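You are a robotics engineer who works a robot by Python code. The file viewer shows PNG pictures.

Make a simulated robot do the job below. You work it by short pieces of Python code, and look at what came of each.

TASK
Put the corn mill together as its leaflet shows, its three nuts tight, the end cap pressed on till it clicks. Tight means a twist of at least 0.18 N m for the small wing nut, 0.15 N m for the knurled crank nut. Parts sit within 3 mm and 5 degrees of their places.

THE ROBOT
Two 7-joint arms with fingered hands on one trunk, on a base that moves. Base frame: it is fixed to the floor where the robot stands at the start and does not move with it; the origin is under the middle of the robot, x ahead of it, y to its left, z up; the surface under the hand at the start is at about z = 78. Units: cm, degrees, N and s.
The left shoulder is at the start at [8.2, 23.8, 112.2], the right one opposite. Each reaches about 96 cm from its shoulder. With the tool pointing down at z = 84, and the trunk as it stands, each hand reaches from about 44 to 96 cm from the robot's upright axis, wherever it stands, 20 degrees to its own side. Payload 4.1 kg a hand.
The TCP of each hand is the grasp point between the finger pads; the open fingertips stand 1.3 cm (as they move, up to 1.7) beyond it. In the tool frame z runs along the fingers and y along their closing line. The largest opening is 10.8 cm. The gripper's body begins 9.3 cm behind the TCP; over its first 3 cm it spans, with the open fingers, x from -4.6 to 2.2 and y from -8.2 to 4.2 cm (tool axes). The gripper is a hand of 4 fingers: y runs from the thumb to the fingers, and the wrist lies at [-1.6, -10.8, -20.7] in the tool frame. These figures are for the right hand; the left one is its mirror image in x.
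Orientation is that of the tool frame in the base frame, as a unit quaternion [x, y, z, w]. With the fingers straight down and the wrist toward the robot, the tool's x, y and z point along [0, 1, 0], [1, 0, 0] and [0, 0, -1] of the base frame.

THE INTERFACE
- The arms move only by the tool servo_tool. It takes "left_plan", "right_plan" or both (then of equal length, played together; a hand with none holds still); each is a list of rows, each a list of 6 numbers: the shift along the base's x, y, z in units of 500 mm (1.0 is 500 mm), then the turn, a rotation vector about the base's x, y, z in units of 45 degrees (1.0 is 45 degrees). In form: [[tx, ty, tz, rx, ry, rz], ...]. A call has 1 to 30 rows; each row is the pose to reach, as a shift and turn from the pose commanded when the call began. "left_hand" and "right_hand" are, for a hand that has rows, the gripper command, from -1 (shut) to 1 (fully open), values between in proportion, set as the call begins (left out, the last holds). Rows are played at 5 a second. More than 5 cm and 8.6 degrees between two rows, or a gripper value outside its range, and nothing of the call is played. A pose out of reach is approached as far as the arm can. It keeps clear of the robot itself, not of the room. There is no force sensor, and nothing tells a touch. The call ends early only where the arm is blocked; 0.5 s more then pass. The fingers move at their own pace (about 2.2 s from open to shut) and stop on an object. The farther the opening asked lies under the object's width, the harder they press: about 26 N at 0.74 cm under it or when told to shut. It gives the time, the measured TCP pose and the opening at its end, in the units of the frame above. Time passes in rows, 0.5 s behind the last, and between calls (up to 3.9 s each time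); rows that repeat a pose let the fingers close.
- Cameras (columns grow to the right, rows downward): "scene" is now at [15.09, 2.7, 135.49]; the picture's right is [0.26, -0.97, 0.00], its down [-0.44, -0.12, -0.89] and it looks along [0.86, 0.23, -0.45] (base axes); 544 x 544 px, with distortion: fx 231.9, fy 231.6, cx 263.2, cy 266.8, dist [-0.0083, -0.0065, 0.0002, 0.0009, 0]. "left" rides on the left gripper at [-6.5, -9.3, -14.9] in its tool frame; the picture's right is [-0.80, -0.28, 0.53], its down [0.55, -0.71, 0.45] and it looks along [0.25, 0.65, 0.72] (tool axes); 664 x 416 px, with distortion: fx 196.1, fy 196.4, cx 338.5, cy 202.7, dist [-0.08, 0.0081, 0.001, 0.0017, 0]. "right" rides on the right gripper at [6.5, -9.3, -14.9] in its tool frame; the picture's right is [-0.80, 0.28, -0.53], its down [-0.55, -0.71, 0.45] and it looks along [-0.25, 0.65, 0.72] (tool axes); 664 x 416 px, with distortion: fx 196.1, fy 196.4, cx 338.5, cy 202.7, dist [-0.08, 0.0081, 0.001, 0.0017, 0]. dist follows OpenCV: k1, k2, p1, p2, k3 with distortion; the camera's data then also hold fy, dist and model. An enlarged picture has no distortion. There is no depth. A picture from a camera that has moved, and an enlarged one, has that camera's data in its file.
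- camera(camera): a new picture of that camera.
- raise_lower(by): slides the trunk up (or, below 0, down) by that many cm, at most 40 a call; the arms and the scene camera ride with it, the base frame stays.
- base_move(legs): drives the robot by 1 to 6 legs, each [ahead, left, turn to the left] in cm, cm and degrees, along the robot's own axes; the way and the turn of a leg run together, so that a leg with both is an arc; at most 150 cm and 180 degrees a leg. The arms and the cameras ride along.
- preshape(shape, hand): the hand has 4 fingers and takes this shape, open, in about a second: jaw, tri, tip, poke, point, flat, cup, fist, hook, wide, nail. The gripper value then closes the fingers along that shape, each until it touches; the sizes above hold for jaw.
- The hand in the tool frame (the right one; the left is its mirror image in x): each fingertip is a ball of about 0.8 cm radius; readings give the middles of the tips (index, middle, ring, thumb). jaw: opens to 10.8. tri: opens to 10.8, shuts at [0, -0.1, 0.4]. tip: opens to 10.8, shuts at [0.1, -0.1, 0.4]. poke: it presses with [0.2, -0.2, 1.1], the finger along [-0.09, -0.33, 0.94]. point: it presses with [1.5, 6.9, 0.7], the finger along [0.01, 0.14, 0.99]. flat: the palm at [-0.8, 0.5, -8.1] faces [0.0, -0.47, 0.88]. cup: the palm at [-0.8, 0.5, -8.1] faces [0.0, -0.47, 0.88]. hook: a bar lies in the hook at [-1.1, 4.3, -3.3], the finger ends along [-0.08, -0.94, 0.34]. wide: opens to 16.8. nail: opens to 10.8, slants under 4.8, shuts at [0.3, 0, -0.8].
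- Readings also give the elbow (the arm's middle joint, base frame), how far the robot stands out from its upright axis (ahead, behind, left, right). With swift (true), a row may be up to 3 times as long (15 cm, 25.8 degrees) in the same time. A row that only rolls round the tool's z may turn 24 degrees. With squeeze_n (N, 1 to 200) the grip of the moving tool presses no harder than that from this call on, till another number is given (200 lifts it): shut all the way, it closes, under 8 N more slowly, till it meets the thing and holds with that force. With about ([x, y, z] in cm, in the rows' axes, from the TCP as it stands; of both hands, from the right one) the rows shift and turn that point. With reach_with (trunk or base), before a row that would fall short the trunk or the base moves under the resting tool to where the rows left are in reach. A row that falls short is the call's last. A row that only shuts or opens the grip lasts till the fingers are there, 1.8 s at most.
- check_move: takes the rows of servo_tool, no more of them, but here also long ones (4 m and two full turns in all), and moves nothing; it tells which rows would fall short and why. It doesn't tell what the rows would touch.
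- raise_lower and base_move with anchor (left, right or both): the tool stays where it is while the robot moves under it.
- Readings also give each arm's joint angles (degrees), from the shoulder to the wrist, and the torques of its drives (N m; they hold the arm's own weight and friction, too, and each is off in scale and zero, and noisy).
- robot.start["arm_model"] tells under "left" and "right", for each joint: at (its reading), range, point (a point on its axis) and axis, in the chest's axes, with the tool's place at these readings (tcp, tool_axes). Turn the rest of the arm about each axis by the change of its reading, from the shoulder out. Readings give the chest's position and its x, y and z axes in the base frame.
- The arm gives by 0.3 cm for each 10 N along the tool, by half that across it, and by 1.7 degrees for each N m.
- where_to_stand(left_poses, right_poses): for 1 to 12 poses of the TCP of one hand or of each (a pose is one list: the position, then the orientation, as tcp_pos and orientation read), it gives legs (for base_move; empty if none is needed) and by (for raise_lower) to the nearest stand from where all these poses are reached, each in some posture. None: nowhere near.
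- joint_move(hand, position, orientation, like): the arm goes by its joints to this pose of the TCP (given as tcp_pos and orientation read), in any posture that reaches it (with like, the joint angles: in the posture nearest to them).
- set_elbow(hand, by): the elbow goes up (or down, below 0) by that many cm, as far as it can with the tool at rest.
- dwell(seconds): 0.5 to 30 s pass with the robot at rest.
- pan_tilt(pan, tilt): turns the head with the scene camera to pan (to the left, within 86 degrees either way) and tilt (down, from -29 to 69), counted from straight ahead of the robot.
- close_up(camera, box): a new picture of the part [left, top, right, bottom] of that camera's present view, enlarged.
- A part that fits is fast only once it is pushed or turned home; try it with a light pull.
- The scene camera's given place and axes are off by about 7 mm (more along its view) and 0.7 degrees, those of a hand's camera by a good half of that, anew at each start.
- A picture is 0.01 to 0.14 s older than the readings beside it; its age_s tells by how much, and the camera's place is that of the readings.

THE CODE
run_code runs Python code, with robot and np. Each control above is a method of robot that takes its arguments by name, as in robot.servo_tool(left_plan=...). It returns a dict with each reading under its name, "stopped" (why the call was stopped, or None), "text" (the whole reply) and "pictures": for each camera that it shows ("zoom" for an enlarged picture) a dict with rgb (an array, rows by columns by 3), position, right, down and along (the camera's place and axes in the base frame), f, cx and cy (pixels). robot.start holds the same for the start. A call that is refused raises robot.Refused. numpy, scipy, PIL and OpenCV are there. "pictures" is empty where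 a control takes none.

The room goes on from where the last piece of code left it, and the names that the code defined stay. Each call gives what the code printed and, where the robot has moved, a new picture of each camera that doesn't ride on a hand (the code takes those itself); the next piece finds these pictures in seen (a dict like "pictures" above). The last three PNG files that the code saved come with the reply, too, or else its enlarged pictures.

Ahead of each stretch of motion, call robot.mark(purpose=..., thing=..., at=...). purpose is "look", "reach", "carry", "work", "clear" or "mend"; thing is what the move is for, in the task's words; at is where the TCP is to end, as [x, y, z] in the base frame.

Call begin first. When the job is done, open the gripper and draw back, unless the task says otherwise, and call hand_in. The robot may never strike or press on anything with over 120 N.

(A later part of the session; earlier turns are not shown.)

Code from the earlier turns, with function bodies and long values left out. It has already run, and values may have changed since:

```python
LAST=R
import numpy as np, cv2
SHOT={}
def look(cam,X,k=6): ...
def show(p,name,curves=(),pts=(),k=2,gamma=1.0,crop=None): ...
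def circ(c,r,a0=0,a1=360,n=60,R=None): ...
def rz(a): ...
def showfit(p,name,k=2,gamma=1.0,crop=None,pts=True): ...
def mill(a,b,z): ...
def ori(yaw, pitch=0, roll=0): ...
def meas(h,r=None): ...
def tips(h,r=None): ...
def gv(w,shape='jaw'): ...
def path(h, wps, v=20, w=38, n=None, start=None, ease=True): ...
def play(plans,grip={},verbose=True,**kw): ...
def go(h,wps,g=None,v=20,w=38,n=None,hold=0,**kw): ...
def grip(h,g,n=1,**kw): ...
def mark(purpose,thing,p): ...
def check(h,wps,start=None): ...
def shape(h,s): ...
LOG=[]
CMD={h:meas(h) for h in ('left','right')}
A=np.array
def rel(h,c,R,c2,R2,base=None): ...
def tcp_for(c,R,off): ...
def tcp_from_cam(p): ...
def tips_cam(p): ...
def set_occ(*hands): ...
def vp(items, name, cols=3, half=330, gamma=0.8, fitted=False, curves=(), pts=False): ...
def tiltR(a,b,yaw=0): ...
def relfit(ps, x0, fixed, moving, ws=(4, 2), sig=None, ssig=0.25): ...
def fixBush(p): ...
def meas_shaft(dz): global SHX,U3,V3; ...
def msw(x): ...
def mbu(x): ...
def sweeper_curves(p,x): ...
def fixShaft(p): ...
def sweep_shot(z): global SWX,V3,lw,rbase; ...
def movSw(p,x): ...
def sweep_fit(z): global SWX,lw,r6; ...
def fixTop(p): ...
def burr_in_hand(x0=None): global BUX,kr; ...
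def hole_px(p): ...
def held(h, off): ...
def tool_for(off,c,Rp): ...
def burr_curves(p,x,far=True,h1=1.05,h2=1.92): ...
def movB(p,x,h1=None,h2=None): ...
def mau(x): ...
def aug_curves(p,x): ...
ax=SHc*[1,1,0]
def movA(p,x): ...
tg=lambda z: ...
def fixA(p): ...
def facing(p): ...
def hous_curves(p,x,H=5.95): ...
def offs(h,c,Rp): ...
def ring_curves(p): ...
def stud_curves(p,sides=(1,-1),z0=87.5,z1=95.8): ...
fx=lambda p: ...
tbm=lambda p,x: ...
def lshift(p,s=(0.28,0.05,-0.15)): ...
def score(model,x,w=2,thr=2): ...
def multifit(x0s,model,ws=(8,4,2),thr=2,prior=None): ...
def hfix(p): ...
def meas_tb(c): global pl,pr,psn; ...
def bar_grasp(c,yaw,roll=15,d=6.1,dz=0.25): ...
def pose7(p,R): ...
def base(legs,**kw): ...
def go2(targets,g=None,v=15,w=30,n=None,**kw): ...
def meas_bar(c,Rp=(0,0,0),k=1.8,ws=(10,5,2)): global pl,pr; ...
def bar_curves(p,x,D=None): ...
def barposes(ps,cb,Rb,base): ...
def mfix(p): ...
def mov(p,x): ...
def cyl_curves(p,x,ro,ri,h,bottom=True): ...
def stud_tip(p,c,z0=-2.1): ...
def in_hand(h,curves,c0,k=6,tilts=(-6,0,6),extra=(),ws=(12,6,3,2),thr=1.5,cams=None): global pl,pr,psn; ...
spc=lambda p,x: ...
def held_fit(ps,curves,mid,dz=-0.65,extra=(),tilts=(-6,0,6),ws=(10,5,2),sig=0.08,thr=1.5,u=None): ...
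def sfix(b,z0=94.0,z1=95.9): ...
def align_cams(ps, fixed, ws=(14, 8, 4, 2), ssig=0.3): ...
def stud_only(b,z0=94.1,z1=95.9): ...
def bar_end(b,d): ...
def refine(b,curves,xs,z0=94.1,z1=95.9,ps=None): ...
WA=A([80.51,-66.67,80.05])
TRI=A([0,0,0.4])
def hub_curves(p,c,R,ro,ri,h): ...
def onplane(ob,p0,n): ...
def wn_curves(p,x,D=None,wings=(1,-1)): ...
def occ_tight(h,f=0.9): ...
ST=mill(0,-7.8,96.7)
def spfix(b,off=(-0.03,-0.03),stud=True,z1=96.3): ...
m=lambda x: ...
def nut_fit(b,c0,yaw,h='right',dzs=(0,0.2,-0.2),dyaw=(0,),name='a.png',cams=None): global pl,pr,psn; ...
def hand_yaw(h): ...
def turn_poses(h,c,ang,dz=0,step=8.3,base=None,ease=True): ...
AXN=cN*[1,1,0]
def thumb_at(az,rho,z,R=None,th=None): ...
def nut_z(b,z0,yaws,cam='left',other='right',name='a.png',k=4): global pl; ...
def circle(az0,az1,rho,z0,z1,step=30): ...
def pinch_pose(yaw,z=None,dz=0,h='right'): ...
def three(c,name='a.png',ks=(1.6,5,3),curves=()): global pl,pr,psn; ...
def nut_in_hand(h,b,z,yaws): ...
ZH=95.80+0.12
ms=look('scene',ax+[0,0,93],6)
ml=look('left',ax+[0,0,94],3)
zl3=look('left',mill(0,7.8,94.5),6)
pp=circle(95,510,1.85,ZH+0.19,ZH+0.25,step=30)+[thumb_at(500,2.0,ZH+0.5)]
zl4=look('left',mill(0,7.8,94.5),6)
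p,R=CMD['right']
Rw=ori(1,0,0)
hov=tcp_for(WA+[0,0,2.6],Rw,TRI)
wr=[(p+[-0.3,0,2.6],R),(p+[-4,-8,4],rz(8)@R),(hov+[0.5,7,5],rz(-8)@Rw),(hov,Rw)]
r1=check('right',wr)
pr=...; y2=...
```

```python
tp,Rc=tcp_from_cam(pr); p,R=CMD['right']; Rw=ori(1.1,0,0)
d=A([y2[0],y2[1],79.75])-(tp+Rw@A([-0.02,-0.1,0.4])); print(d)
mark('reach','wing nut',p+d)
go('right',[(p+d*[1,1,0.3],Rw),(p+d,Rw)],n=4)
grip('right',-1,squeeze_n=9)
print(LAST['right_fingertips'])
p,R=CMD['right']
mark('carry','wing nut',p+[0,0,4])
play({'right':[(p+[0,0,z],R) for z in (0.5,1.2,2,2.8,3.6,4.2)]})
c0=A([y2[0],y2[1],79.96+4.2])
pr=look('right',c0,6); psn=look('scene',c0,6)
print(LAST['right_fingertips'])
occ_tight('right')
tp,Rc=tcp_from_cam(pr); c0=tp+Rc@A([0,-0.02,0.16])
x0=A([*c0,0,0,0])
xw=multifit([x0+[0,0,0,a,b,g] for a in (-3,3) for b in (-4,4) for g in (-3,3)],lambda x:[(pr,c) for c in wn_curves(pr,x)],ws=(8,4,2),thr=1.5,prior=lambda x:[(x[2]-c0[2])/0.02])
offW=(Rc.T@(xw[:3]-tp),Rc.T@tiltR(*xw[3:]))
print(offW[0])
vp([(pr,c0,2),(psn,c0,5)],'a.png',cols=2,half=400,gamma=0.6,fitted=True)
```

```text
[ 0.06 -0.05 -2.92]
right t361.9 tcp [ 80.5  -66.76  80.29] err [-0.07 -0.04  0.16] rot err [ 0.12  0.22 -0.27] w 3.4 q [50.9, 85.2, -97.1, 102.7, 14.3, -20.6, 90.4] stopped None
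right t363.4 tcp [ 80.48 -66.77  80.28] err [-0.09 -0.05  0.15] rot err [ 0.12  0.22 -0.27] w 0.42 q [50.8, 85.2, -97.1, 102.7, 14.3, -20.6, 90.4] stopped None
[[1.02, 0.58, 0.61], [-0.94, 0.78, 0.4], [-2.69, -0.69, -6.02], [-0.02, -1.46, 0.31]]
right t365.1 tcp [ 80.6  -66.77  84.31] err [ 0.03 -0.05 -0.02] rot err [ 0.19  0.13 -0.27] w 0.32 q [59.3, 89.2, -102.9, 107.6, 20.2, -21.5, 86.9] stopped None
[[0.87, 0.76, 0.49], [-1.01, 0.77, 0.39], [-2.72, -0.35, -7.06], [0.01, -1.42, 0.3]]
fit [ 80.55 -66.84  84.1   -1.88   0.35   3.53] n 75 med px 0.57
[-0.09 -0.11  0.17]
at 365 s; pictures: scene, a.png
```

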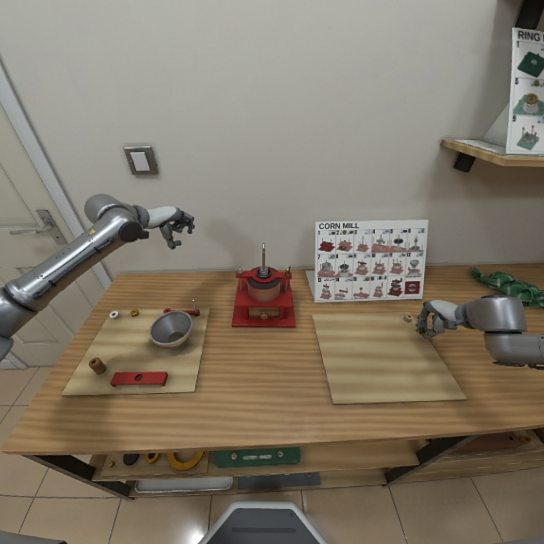

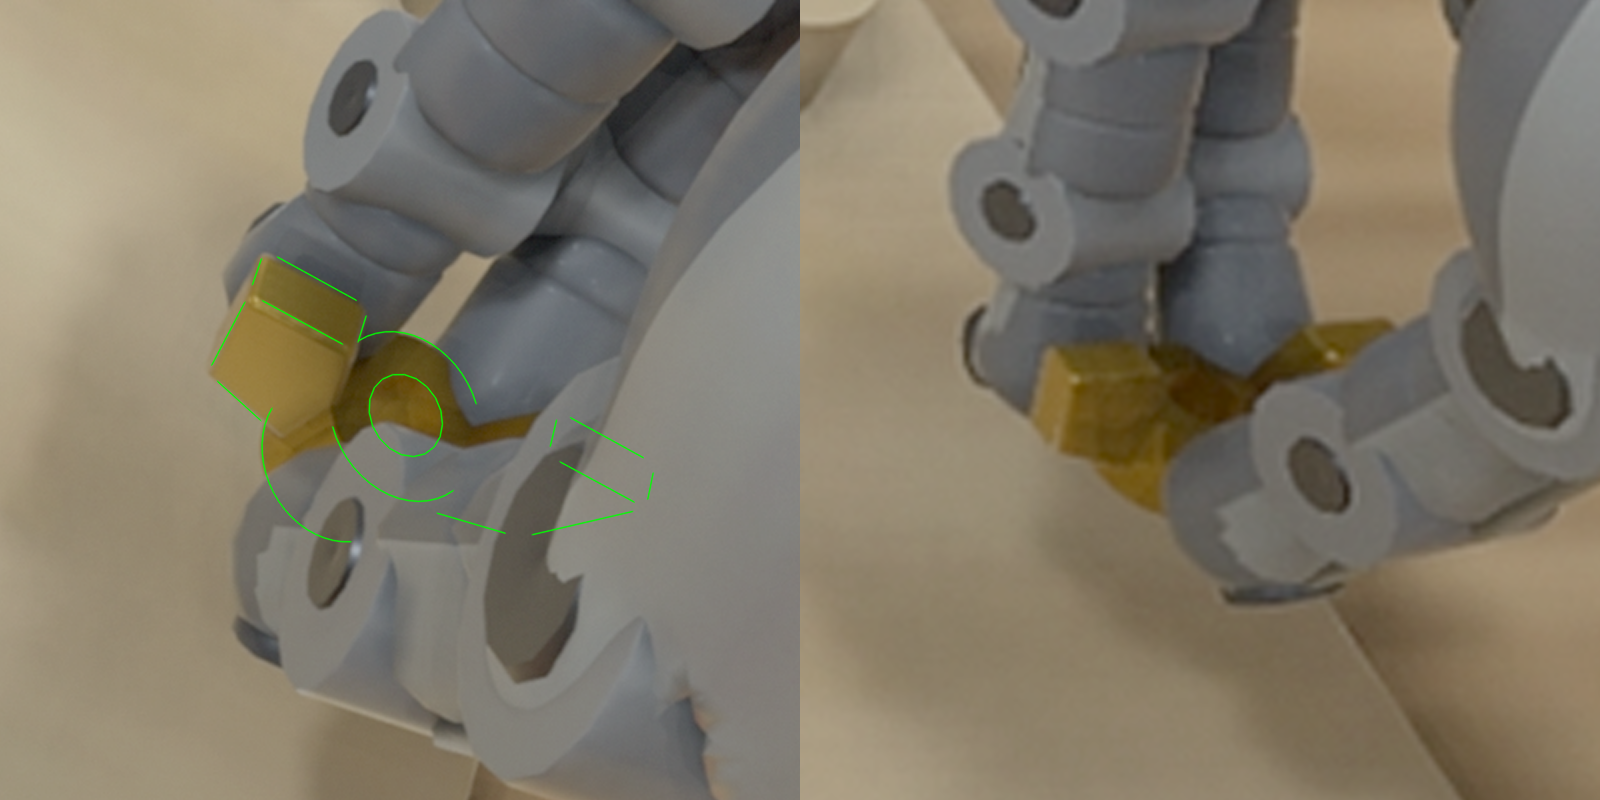

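```python
ST=mill(0,7.8,96.7)
w1=tool_for(offW,[80,-56,90],rz(4)); w2=tool_for(offW,[83,-26,99.5],rz(14)); w3=tool_for(offW,[90,-9.8,101],rz(20)); w4=tool_for(offW,ST+[-0.5,0.1,3],rz(22)); w5=tool_for(offW,ST+[0,0,1.16+0.5],rz(22))
r=check('right',[w1,w2,w3,w4,w5,tool_for(offW,ST+[0,0,-0.5],rz(-40))])
if 'every row' in r['text']:
    mark('carry','wing nut',w5[0])
    go('right',[w1,w2,w3,w4,w5],v=18,w=30)
    c0,_=held('right',offW)
    pr=look('right',c0+[0,0,-1],6); psn=look('scene',c0+[0,0,-1],6); pl=look('left',c0+[0,0,-1],6)
    print(LAST['right_fingertips'])
    SPZ=94.77
    occ_tight('right'); fx=spfix(1,off=(0.07,-0.02))
    lshift(pl,(0.0,0.1,-0.1)); align_cams([psn,pl,pr],fx,ws=(14,8,4,2))
    m=lambda x:[(p,c) for p in (psn,pl,pr) for c in wn_curves(p,x)]
    xw=multifit([[*(c0+[ds,dt,0]),a,b,22] for a in (-3,3) for b in (-3,3) for ds in (-.1,0.1) for dt in (.1,-0.1)],m,ws=(8,4,2),thr=1.5)
    xw=relfit([pr,psn,pl],xw,fx,wn_curves,ws=(3,2),ssig=0.15)
    Rn=tiltR(*xw[3:]); cb=xw[:3]-1.16*Rn[:,2]; print('bottom - stud',cb-ST)
    vp([(pr,c0+[0,0,-1],1.6),(psn,c0+[0,0,-1],5),(pl,c0+[0,0,-1],2.5)],'a.png',half=330,fitted=True,curves=[circ(ST,0.19)])
```

```text
8 rows: every row is in reach
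right fingertips at the last pose, as now bent (base frame): [[94.1, 26.7, 96.0], [93.5, 24.9, 96.0], [91.6, 23.5, 103.4], [91.8, 26.6, 96.1]]
right t370.5 tcp [96.12 -9.87 98.51] err [-0.06 -0.04 -0.02] rot err [-0.06  0.01 -0.06] w 0.25 q [92.7, 28.8, -94.8, 88.7, 57.9, -52.2, 77.0] stopped None
[[0.97, 0.55, 0.51], [-0.89, 0.83, 0.41], [-2.72, -0.35, -7.06], [0.02, -1.26, 0.25]]
fit [-0.04 -0.03 -0.17] n 95 med px 0.19
fit [ 0.05  0.1  -0.28] n 104 med px 0.41
fit [ 0.34  0.06 -0.46] n 81 med px 0.19
fit [ 96.08 -10.07  98.3   -1.55  -2.27  21.51] n 181 med px 0.67
fit [ 96.07 -10.06  98.31  -2.1   -2.2   21.4    0.03   0.13  -0.25   0.38   0.05  -0.54  -0.2   -0.05  -0.03] n 455 med px 0.39
bottom - stud [ 0.01 -0.17  0.45]
at 371 s; pictures: scene, a.png
```

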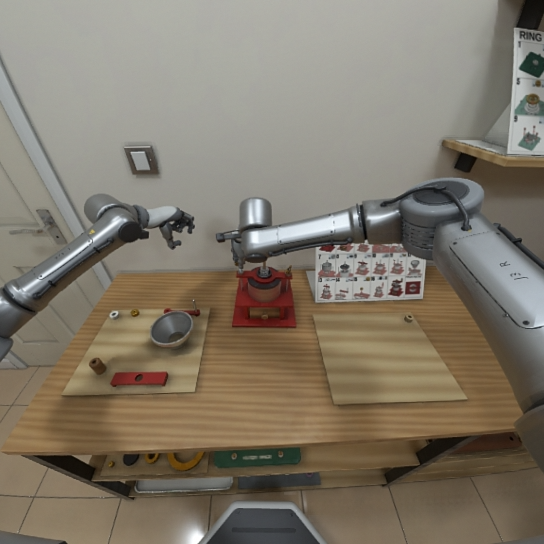

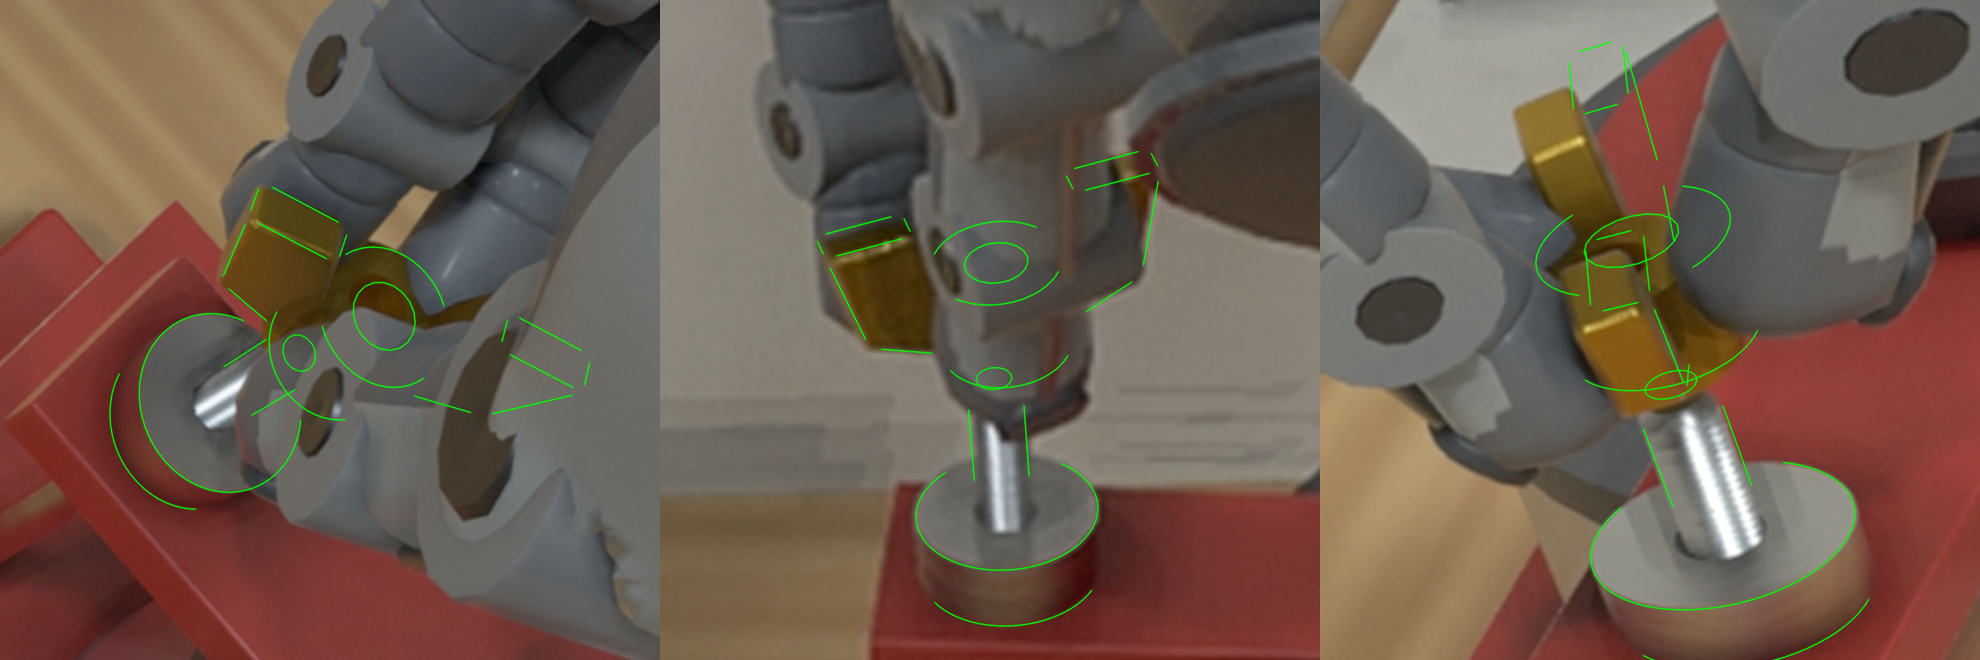

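```python
fx=spfix(1,off=(0.045,-0.0),stud=False)
for p_ in (pr,psn): SHOT[p_.shot]=np.zeros(6)
align_cams([psn,pl],fx,ws=(14,8,4,2)); align_cams([pr],fx,ws=(14,8,4,2),ssig=0.05)
m=lambda x:[(p,c) for p in (psn,pl,pr) for c in wn_curves(p,x)]
xw=multifit([[*(c0+[ds,dt,-0.1]),a,b,g] for a in (-2,) for b in (4,10) for g in (24,32) for ds in (0.05,0.2) for dt in (.05,-0.1)],m,ws=(8,4,2),thr=1.5)
xw=relfit([pr,psn,pl],xw,fx,wn_curves,ws=(3,2),ssig=0.1)
Rn=tiltR(*xw[3:]); cb=xw[:3]-1.16*Rn[:,2]; print('bottom - stud',cb-ST)
vp([(pr,c0+[0,0,-1],1.6),(psn,c0+[0,0,-1],5),(pl,c0+[0,0,-1],2.5)],'a.png',half=330,fitted=True,curves=[circ(ST,0.19),circ(ST-[0,0,1],0.3)])
```

```text
fit [-0.04 -0.01 -0.19] n 87 med px 0.19
fit [ 0.04  0.1  -0.3 ] n 87 med px 0.27
fit [ 0.2   0.1  -0.23] n 74 med px 0.38
fit [96.31 -9.99 98.05  1.15  1.48 26.9 ] n 192 med px 0.49
fit [96.31 -9.99 98.04  0.44  0.93 26.91  0.01  0.15 -0.26  0.25  0.09 -0.33  0.03 -0.   -0.25] n 443 med px 0.32
bottom - stud [ 0.18 -0.04  0.18]
at 371 s; pictures: a.png
```

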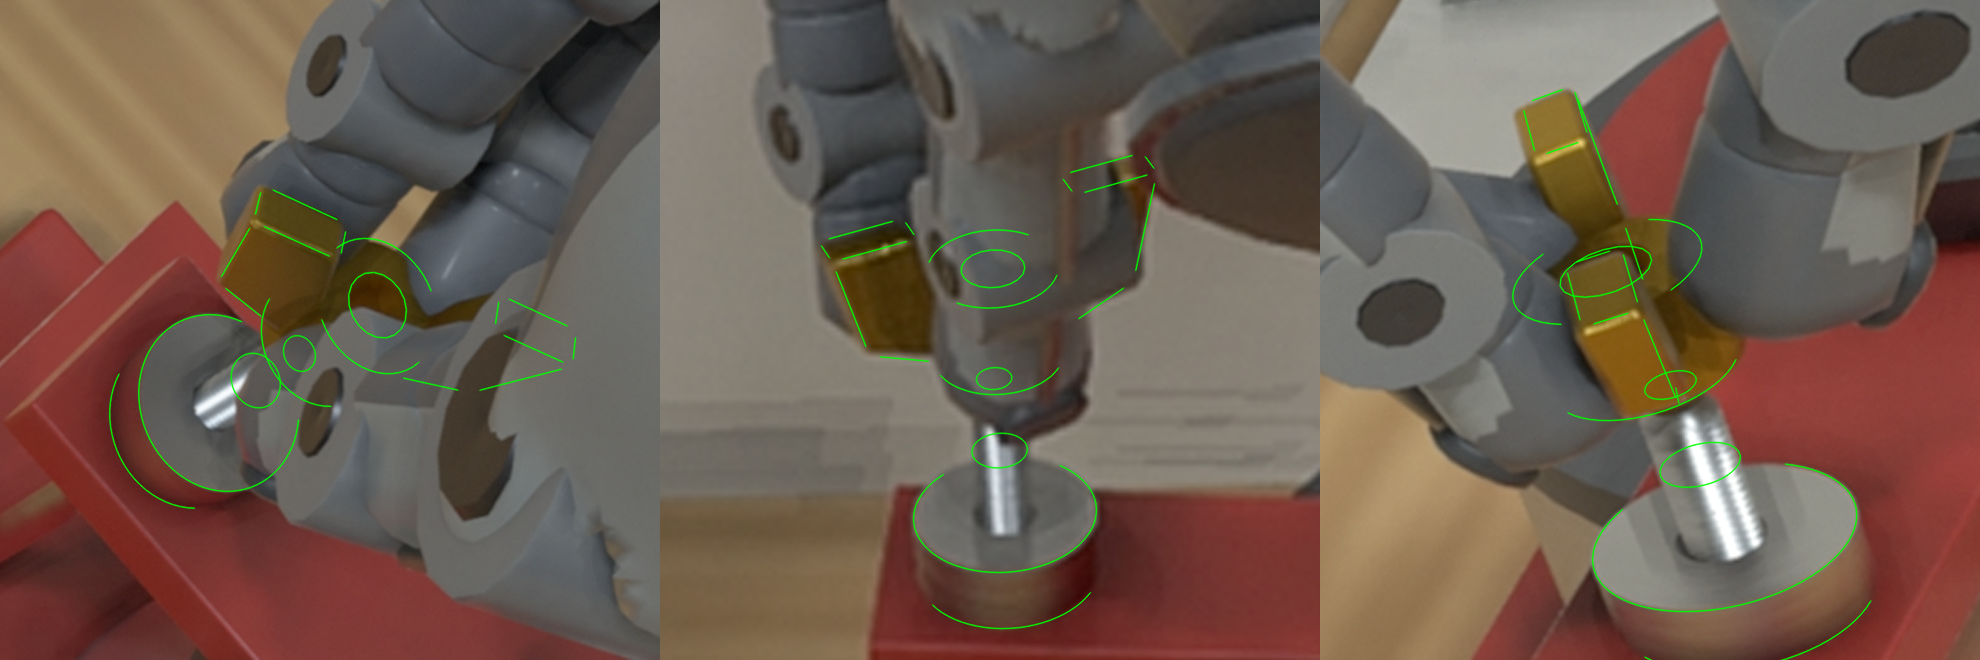

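```python
zoff=0.13
cb=ST+[0.10,-0.04,0.18+zoff]
w0=rel('right',cb,tiltR(0.4,3),ST+[0,0,0.28],np.eye(3))
mark('carry','wing nut',w0[0]+[0,0,-1.9])
pp=path('right',[w0],n=2)+[(w0[0]+[0,0,-z],w0[1]) for z in (0.15,0.35,0.6,0.85,1.05)]
play({'right':pp})
print(LAST['right_fingertips'],LAST['right_joint torques'])
three(ST+[0,0,-0.6],ks=(1.6,5,2.5))
```

```text
right t372.4 tcp [96.09 -9.86 97.53] err [ 0.09 -0.08  0.08] rot err [ 0.11 -0.07  0.05] w 0.24 q [91.0, 28.9, -95.4, 90.4, 51.1, -52.7, 81.0] stopped None
[[0.97, 0.55, 0.51], [-0.89, 0.83, 0.41], [-2.72, -0.35, -7.06], [0.02, -1.26, 0.25]] [24.33, 9.36, 8.53, -2.28, -1.39, 0.58, 0.44]
at 372 s; pictures: scene, a.png
```

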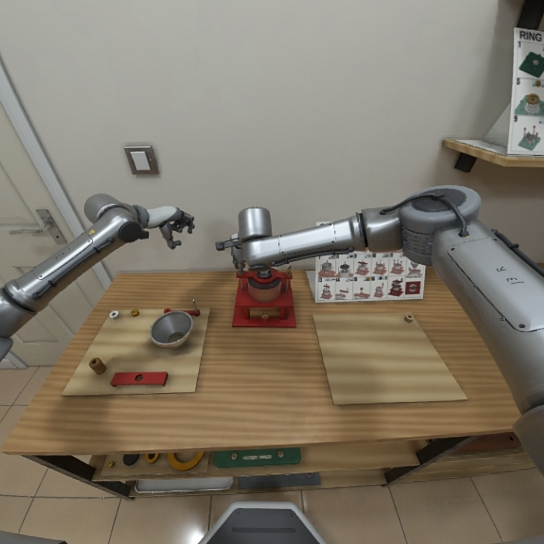

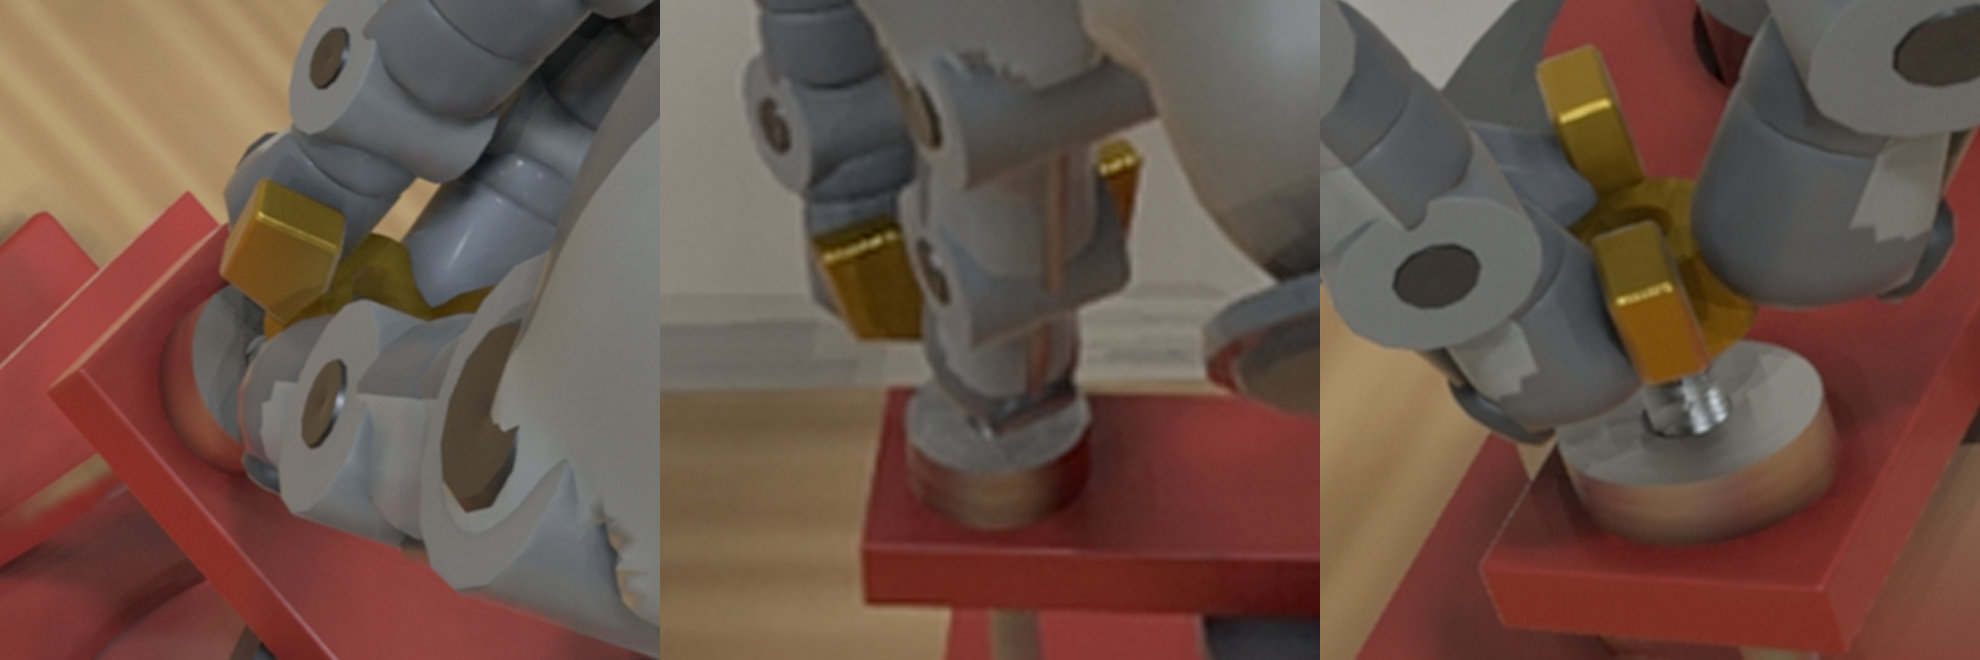

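```python
p,R=CMD['right']
play({'right':[(p+[0,0,-z],R) for z in (0.35,0.7,1.0,1.25)]})
print(LAST['right_fingertips'],LAST['right_joint torques'])
three(ST+[0,0,-0.8],'b.png',ks=(1.6,5,2.5))
p,R=CMD['right']; cN=p+R@A([-0.05,-0.05,0.2]); print(cN,hand_yaw('right'))
tpz=turn_poses('right',cN,-62,dz=-0.03)
mark('work','wing nut',tpz[-1][0])
play({'right':tpz})
print(LAST['right_fingertips'],LAST['right_joint torques'])
three(ST+[0,0,-0.8],ks=(1.6,5,2.5))
```

```text
right t373.7 tcp [95.92 -9.85 96.57] err [-0.08 -0.08  0.37] rot err [ 0.11 -0.07  0.05] w 0.34 q [89.9, 28.3, -95.5, 89.6, 50.0, -52.3, 81.2] stopped None
[[0.97, 0.55, 0.51], [-1.04, 0.8, 0.44], [-2.72, -0.35, -7.06], [-0.01, -1.3, 0.4]] [22.46, 7.3, 6.62, -1.17, -0.87, 0.71, 0.44]
[95.98 -9.83 96.  ] 19.313203592417434
right t376.0 tcp [96.06 -9.88 96.33] err [ 0.02 -0.06  0.16] rot err [ 0.32 -0.33 -0.1 ] w 0.41 q [92.9, 10.1, -92.2, 70.3, 62.7, -92.8, 124.5] stopped None
[[0.97, 0.55, 0.51], [-1.04, 0.8, 0.44], [-2.72, -0.35, -7.06], [0.0, -1.28, 0.24]] [21.0, 7.52, 5.13, -1.51, -0.54, 0.17, 0.22]
at 376 s; pictures: scene, b.png, a.png
```

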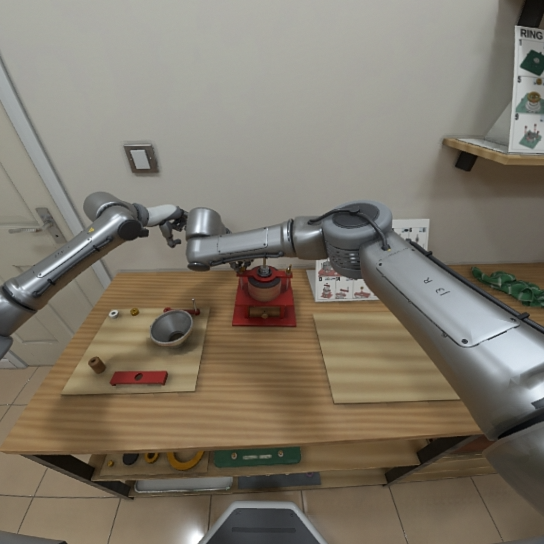

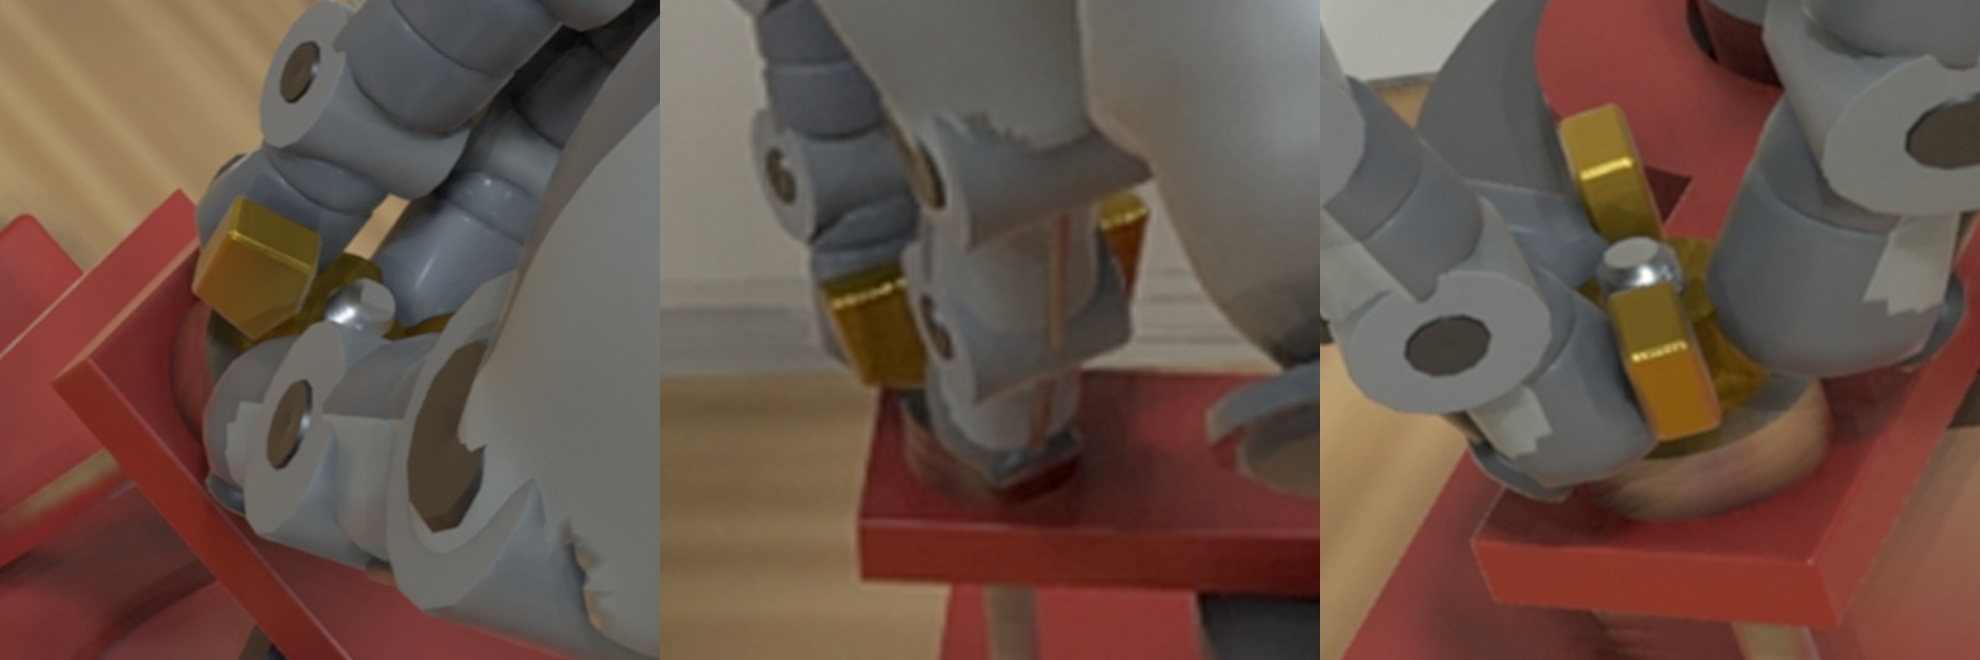

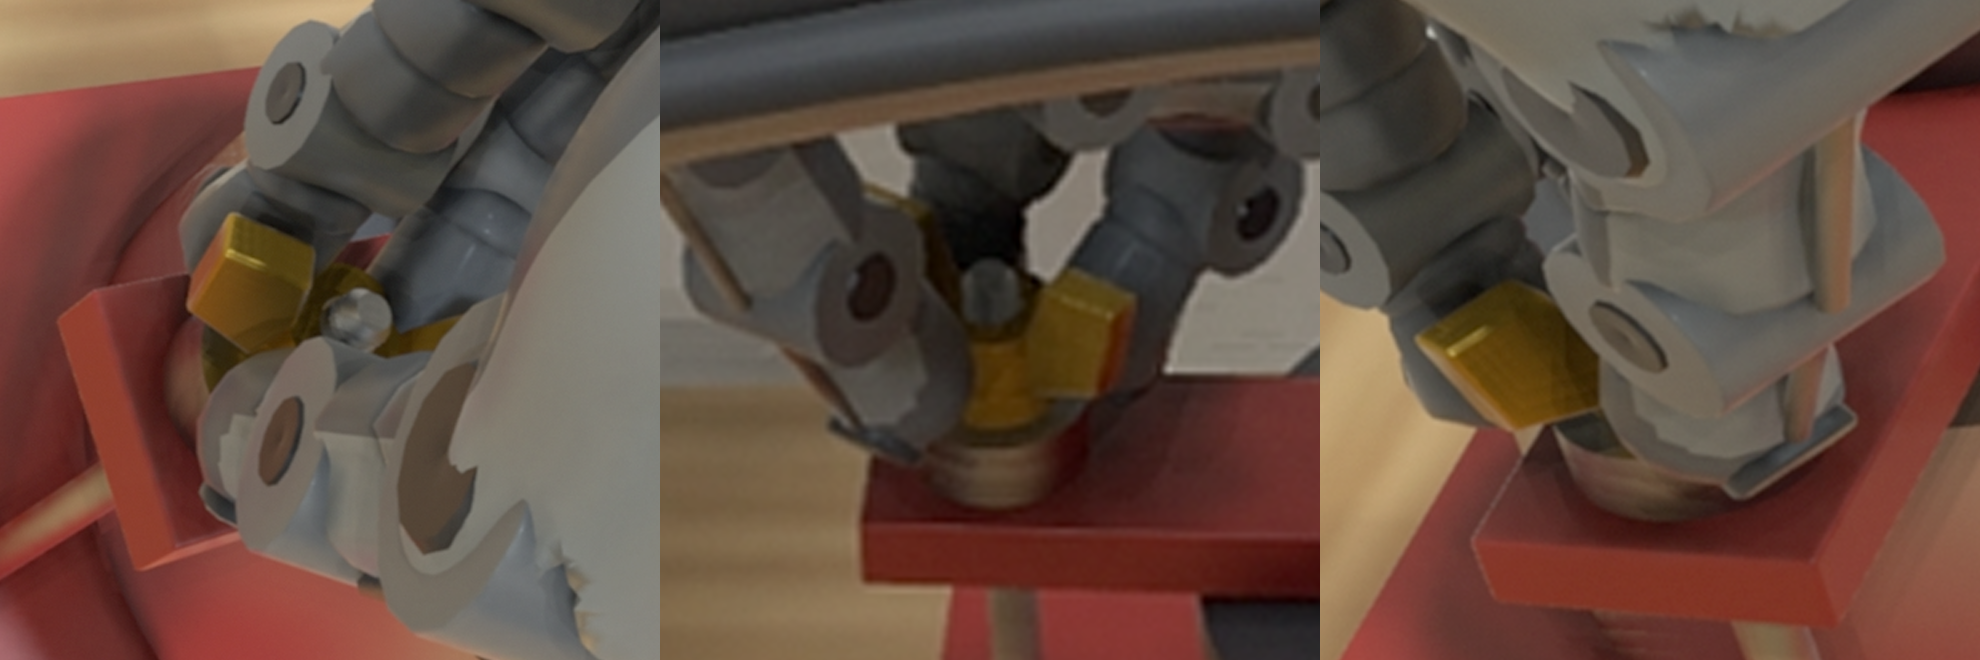

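```python
p,R=CMD['right']
mark('clear','wing nut',A([92,-38,103]))
play({'right':[(p+[0,0,z],R) for z in (0.1,0.2,1.0,2.5,4)]},{'right':gv(2.4)},squeeze_n=200)
RPARK=(A([92,-38,103]),ori(45,15))
wr=[(p+[-8,0.5,6],R),(A([84,-26,104]),ori(10,8)),RPARK]
r=check('right',wr)
go('right',wr,v=20,w=40)
shape('left','tri')
AXN=A([96.08,-9.92,0]); ZH=96.3
Rc_=ori(8,0,0); TH_=A([0.3,-3.05,0.28])
w=thumb_at(140,1.95,ZH+0.25)
wl=[(w[0]+[0.5,6,6],ori(-5,6)),(w[0]+[0,0.3,2.6],Rc_)]
r=check('left',wl+[w])
if 'every row' in r['text']:
    mark('reach','wing nut',w[0])
    go('left',wl,g=gv(4.6),v=12,w=30)
    pl=look('left',ST+[0,0,-.5],5); pr=look('right',ST+[0,0,-.5],6); psn=look('scene',ST+[0,0,-.5],6)
    print(LAST['left_fingertips'])
    occ_tight('left')
    y2=multifit([[96.08+a,-9.92+b,96.25,g] for a in (-.15,.15) for b in (-.15,.15) for g in (-45,-32)],lambda y:[(p_,c) for p_ in (pl,pr) for c in wn_curves(p_,[y[0],y[1],y[2],0,0,y[3]])],ws=(10,5,2),thr=1.5)
    print('thumb - nut',tips_cam(pl)[3]-y2[:3])
    vp([(pl,ST+[0,0,-.5],1.6),(psn,ST+[0,0,-.5],5),(pr,ST+[0,0,-.5],3)],'a.png',half=330,fitted=True)
```

```text
right t377.5 tcp [ 96.07 -10.   100.22] err [ 0.03 -0.17  0.05] rot err [ 0.18 -0.24 -0.04] w 2.45 q [95.4, 11.7, -89.5, 71.7, 64.2, -95.5, 122.8] stopped None
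5 rows: every row is in reach
right fingertips at the last pose, as now bent (base frame): [[99.4, 0.7, 103.2], [101.1, 0.0, 103.2], [101.1, -4.7, 108.7], [98.8, -3.3, 102.2]]
right t381.0 tcp [ 91.99 -38.14 103.09] err [-0.01 -0.14  0.09] rot err [ 0.33  0.03 -0.32] w 2.5 q [96.9, 72.4, -114.7, 111.4, 54.8, -6.8, 46.7] stopped None
left tri 10.29 [[-0.85, 6.13, 0.42], [0.96, 5.67, 0.54], [2.68, -0.78, -5.97], [0.73, -6.03, 0.26]]
4 rows: every row is in reach
left fingertips at the last pose, as now bent (base frame): [[99.6, 30.3, 96.4], [98.3, 31.7, 96.3], [91.8, 30.0, 102.8], [88.3, 25.7, 96.6]]
left t384.9 tcp [97.68 -8.19 99.4 ] err [ 0.03  0.04 -0.03] rot err [-0.02 -0.16  0.14] w 4.55 q [58.9, 28.3, -45.9, 94.3, 29.3, -94.7, 64.7] stopped None
[[-0.9, 3.03, 0.45], [1.0, 2.94, 0.36], [2.68, -0.78, -5.97], [0.24, -3.22, 0.29]]
fit [ 96.21  -9.87  96.34 -31.9 ] n 296 med px 0.45
thumb - nut [-1.65  1.44  2.82]
at 385 s; pictures: scene, a.png
```

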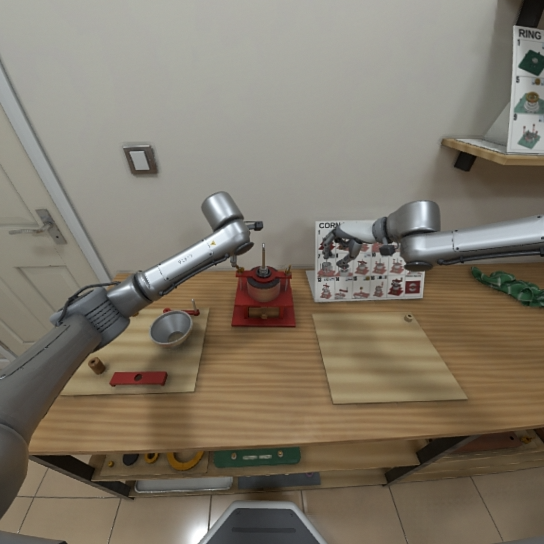

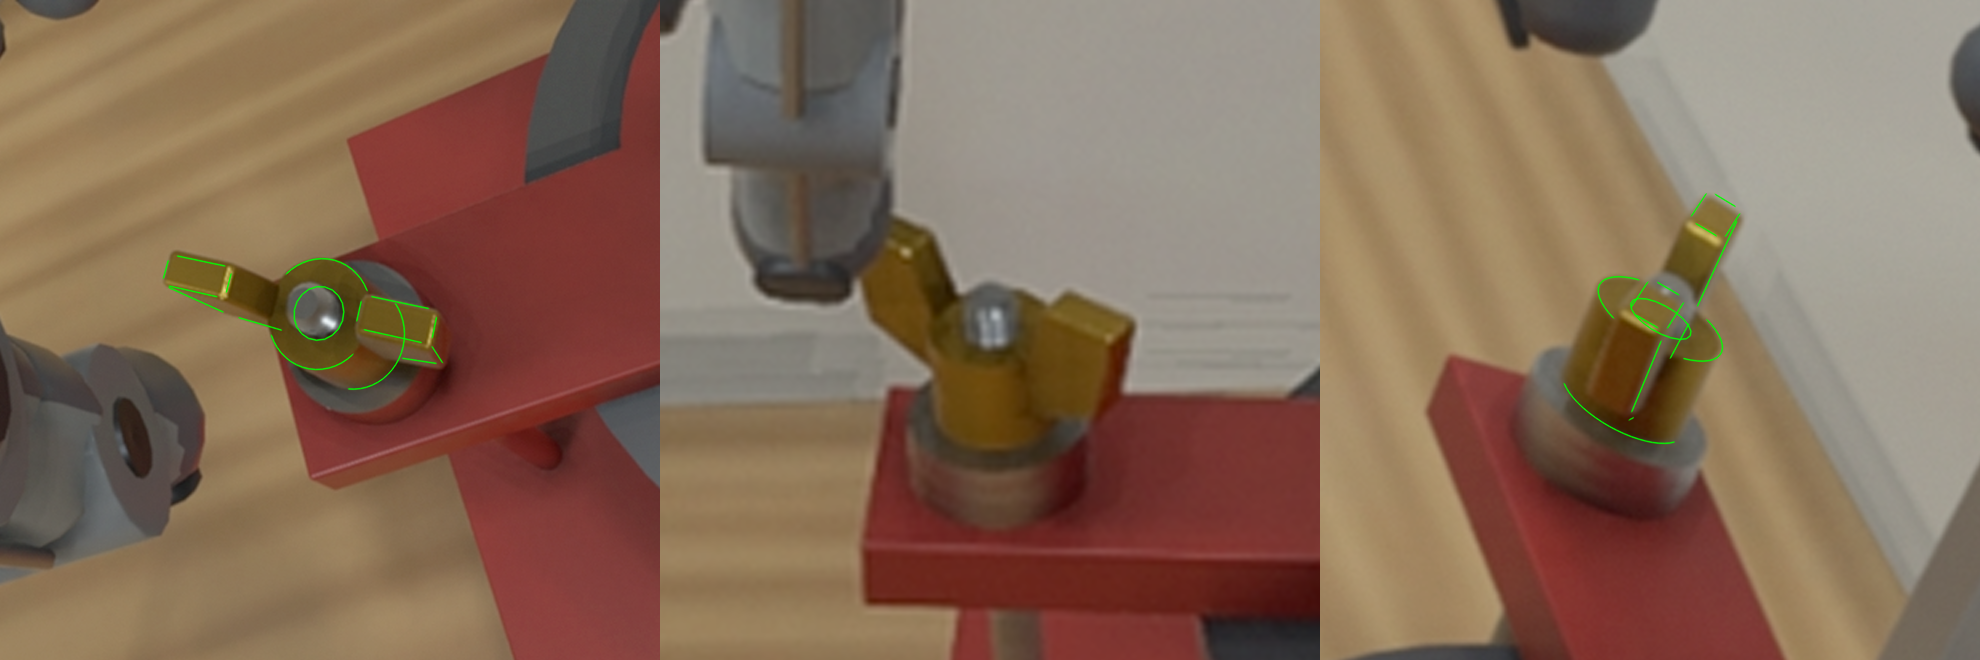

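```python
import inspect
S=mill(0,7.8,96.3); print(S)
three(S,'a.png',ks=(4,5,2))
print(tips('left'))
print(meas('left'))
print(LOG[-6:])
```

```text
(array([ 96.04,  -9.82, 100.17]), array([[ 0.68,  0.73,  0.04],
       [ 0.74, -0.68, -0.03],
       [ 0.01,  0.05, -1.  ]]))}}, {'stopped': None, 'text': "clock: 381.0\nleft_tcp_pos: [90.64, 43.8, 104.91]\nleft_orientation: [0.769, 0.611, 0.118, 0.148]\nleft_width: 3.62\nleft_shape: nail\nleft_fingertips: [[-0.1, 2.69, -0.76], [0.9, -0.4, -5.13], [2.68, -0.78, -5.97], [0.1, -2.6, -0.88]]\nleft_joint angles: [46.7, 54.2, -31.4, 99.0, 63.7, -49.8, 8.5]\nleft_joint torques: [22.25, 12.72, 9.47, 2.62, -0.92, 1.06, 0.11]\nleft_elbow: [40.47, 50.84, 109.9]\nright_tcp_pos: [99.57, -1.6, 103.09]\nright_orientation: [0.204, 0.97, 0.13, 0.025]\nright_width: 2.5\nright_shape: tri\nright_fingertips: [[0.89, 2.06, 0.37], [-0.94, 1.92, 0.44], [-2.75, -0.82, -6.04], [-0.12, -2.06, 0.29]]\nright_joint angles: [96.9, 72.4, -114.7, 111.4, 54.8, -6.8, 46.7]\nright_joint torques: [18.58, 5.83, 8.27, -3.07, -0.8, 1.04, 0.52]\nright_elbow: [77.74, -43.72, 134.62]\nright joints allow a turn about the tool's z of: [150.0, -360.0]\ntrunk travel left (down, up): [-72.5, 21.5]\nrobot x, y, heading: [28.0, -8.14, 21.0]\nstands out: [81.6, 28.9, 58.8, 59.7]\nchest position: [28.25, -7.79, 121.87]\nchest axes: [[0.9308, 0.3656, -0.0045], [-0.3656, 0.9308, -0.0003], [0.0041, 0.0019, 1.0]]\nhead pan, tilt: [0.1, 38.0]", 'clock': 381.0, 'left_tcp_pos': [90.64, 43.8, 104.91], 'left_orientation': [0.769, 0.611, 0.118, 0.148], 'left_width': 3.62, 'left_shape': 'nail', 'left_fingertips': [[-0.1, 2.69, -0.76], [0.9, -0.4, -5.13], [2.68, -0.78, -5.97], [0.1, -2.6, -0.88]], 'left_joint angles': [46.7, 54.2, -31.4, 99.0, 63.7, -49.8, 8.5], 'left_joint torques':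 [22.25, 12.72, 9.47, 2.62, -0.92, 1.06, 0.11], 'left_elbow': [40.47, 50.84, 109.9], 'right_tcp_pos': [99.57, -1.6, 103.09], 'right_orientation': [0.204, 0.97, 0.13, 0.025], 'right_width': 2.5, 'right_shape': 'tri', 'right_fingertips': [[0.89, 2.06, 0.37], [-0.94, 1.92, 0.44], [-2.75, -0.82, -6.04], [-0.12, -2.06, 0.29]], 'right_joint angles': [96.9, 72.4, -114.7, 111.4, 54.8, -6.8, 46.7], 'right_joint torques': [18.58, 5.83, 8.27, -3.07, -0.8, 1.04, 0.52], 'right_elbow': [77.74, -43.72, 134.62], "right joints allow a turn about the tool's z of": [150.0, -360.0], 'trunk travel left (down, up)': [-72.5, 21.5], 'robot x, y, heading': [28.0, -8.14, 21.0], 'stands out': [81.6, 28.9, 58.8, 59.7], 'chest position': [28.25, -7.79, 121.87], 'chest axes': [[0.9308, 0.3656, -0.0045], [-0.3656, 0.9308, -0.0003], [0.0041, 0.0019, 1.0]], 'head pan, tilt': [0.1, 38.0], 'shot': 161, 'cmd': {'left': (array([100.4,   7.2, 104.9]), array([[ 0.57,  0.76,  0.31],
       [ 0.82, -0.53, -0.21],
       [-0.  ,  0.37, -0.93]])), 'right': (array([ 92., -38., 103.]), array([[-0.71,  0.68,  0.18],
       [ 0.71,  0.68,  0.18],
       [-0.  ,  0.26, -0.97]]))}}, {'stopped': None, 'text': 'clock: 381.9\nleft_tcp_pos: [90.66, 43.79, 104.92]\nleft_orientation: [0.769, 0.611, 0.118, 0.148]\nleft_width: 10.29\nleft_shape: tri\nleft_fingertips: [[-0.85, 6.13, 0.42], [0.96, 5.67, 0.54], [2.68, -0.78, -5.97], [0.73, -6.03, 0.26]]\nleft_joint angles: [46.7, 54.2, -31.4, 99.0, 63.7, -49.8, 8.5]\nleft_joint torques: [22.22, 12.23, 9.55, 2.7, -1.01, 1.1, 0.16]\nleft_elbow: [40.47, 50.84, 109.9]\nright_tcp_pos: [99.67, -1.63, 103.11]\nright_orientation: [0.205, 0.97, 0.129, 0.026]\nright_width: 2.5\nright_shape: tri\nright_fingertips: [[0.89, 2.06, 0.37], [-0.94, 1.92, 0.44], [-2.75, -0.82, -6.04], [-0.12, -2.06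, 0.29]]\nright_joint angles: [96.6, 72.3, -114.4, 111.4, 54.6, -7.2, 47.0]\nright_joint torques: [18.31, 5.89, 8.12, -2.28, -0.69, 1.12, 0.32]\nright_elbow: [77.8, -43.49, 134.26]\ntrunk travel left (down, up): [-72.5, 21.5]\nrobot x, y, heading: [28.0, -8.14, 21.1]\nstands out: [84.1, 28.9, 58.8, 59.7]\nchest position: [28.26, -7.81, 121.87]\nchest axes: [[0.9307, 0.3658, -0.0045], [-0.3658, 0.9307, 0.0], [0.0042, 0.0017, 1.0]]\nhead pan, tilt: [0.1, 38.0]', 'clock': 381.9, 'left_tcp_pos': [90.66, 43.79, 104.92], 'left_orientation': [0.769, 0.611, 0.118, 0.148], 'left_width': 10.29, 'left_shape': 'tri', 'left_fingertips': [[-0.85, 6.13, 0.42], [0.96, 5.67, 0.54], [2.68, -0.78, -5.97], [0.73, -6.03, 0.26]], 'left_joint angles': [46.7, 54.2, -31.4, 99.0, 63.7, -49.8, 8.5], 'left_joint torques': [22.22, 12.23, 9.55, 2.7, -1.01, 1.1, 0.16], 'left_elbow': [40.47, 50.84, 109.9], 'right_tcp_pos': [99.67, -1.63, 103.11], 'right_orientation': [0.205, 0.97, 0.129, 0.026], 'right_width': 2.5, 'right_shape': 'tri', 'right_fingertips': [[0.89, 2.06, 0.37], [-0.94, 1.92, 0.44], [-2.75, -0.82, -6.04], [-0.12, -2.06, 0.29]], 'right_joint angles': [96.6, 72.3, -114.4, 111.4, 54.6, -7.2, 47.0], 'right_joint torques': [18.31, 5.89, 8.12, -2.28, -0.69, 1.12, 0.32], 'right_elbow': [77.8, -43.49, 134.26], 'trunk travel left (down, up)': [-72.5, 21.5], 'robot x, y, heading': [28.0, -8.14, 21.1], 'stands out': [84.1, 28.9, 58.8, 59.7], 'chest position': [28.26, -7.81, 121.87], 'chest axes': [[0.9307, 0.3658, -0.0045], [-0.3658, 0.9307, 0.0], [0.0042, 0.0017, 1.0]], 'head pan, tilt': [0.1, 38.0], 'shot': 162, 'cmd': {'left': (array([100.4,   7.2, 104.9]), array([[ 0.57,  0.76,  0.31],
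       [ 0.82, -0.53, -0.21],
       [-0.  ,  0.37, -0.93]])), 'right': (array([ 92., -38., 103.]), array([[-0.71,  0.68,  0.18],
       [ 0.71,  0.68,  0.18],
       [-0.  ,  0.26, -0.97]]))}}, {'stopped': None, 'text': "clock: 384.9\nleft_tcp_pos: [93.84, 28.34, 99.4]\nleft_orientation: [0.502, 0.865, 0.001, 0.001]\nleft_width: 4.55\nleft_shape: tri\nleft_fingertips: [[-0.9, 3.03, 0.45], [1.0, 2.94, 0.36], [2.68, -0.78, -5.97], [0.24, -3.22, 0.29]]\nleft_joint angles: [58.9, 28.3, -45.9, 94.3, 29.3, -94.7, 64.7]\nleft_joint torques: [24.73, 6.7, 8.04, 3.64, -1.44, 0.43, 0.09]\nleft_elbow: [54.75, 38.92, 107.26]\nright_tcp_pos: [99.66, -1.82, 103.04]\nright_orientation: [0.205, 0.97, 0.129, 0.026]\nright_width: 2.5\nright_shape: tri\nright_fingertips: [[0.89, 2.06, 0.37], [-0.94, 1.92, 0.44], [-2.75, -0.82, -6.04], [-0.12, -2.06, 0.29]]\nright_joint angles: [96.6, 72.3, -114.3, 111.4, 54.5, -7.2, 47.0]\nright_joint torques: [18.73, 5.81, 8.35, -2.92, -0.68, 1.05, 0.4]\nright_elbow: [77.68, -43.59, 134.52]\nleft joints allow a turn about the tool's z of: [130.0, -40.0]\ntrunk travel left (down, up): [-72.5, 21.5]\nrobot x, y, heading: [28.0, -8.14, 21.1]\nstands out: [81.5, 28.9, 41.5, 59.9]\nchest position: [28.3, -7.97, 121.75]\nchest axes: [[0.9307, 0.3657, -0.0048], [-0.3657, 0.9307, 0.0009], [0.0048, 0.0009, 1.0]]\nhead pan, tilt: [0.1, 38.0]", 'clock': 384.9, 'left_tcp_pos': [93.84, 28.34, 99.4], 'left_orientation': [0.502, 0.865, 0.001, 0.001], 'left_width': 4.55, 'left_shape': 'tri', 'left_fingertips': [[-0.9, 3.03, 0.45], [1.0, 2.94, 0.36], [2.68, -0.78, -5.97], [0.24, -3.22, 0.29]], 'left_joint angles': [58.9, 28.3, -45.9, 94.3, 29.3, -94.7, 64.7], 'left_joint torques': [24.73, 6.7, 8.04, 3.64, -1.44, 0.43, 0.09], 'left_elbow': [54.75, 38.92, 107.26], 'right_tcp_pos':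 [99.66, -1.82, 103.04], 'right_orientation': [0.205, 0.97, 0.129, 0.026], 'right_width': 2.5, 'right_shape': 'tri', 'right_fingertips': [[0.89, 2.06, 0.37], [-0.94, 1.92, 0.44], [-2.75, -0.82, -6.04], [-0.12, -2.06, 0.29]], 'right_joint angles': [96.6, 72.3, -114.3, 111.4, 54.5, -7.2, 47.0], 'right_joint torques': [18.73, 5.81, 8.35, -2.92, -0.68, 1.05, 0.4], 'right_elbow': [77.68, -43.59, 134.52], "left joints allow a turn about the tool's z of": [130.0, -40.0], 'trunk travel left (down, up)': [-72.5, 21.5], 'robot x, y, heading': [28.0, -8.14, 21.1], 'stands out': [81.5, 28.9, 41.5, 59.9], 'chest position': [28.3, -7.97, 121.75], 'chest axes': [[0.9307, 0.3657, -0.0048], [-0.3657, 0.9307, 0.0009], [0.0048, 0.0009, 1.0]], 'head pan, tilt': [0.1, 38.0], 'shot': 163, 'cmd': {'left': (array([97.65, -8.24, 99.43]), array([[-0.14,  0.99,  0.  ],
       [ 0.99,  0.14, -0.  ],
       [-0.  ,  0.  , -1.  ]])), 'right': (array([ 92., -38., 103.]), array([[-0.71,  0.68,  0.18],
       [ 0.71,  0.68,  0.18],
       [-0.  ,  0.26, -0.97]]))}}]
at 385 s; pictures: a.png
```

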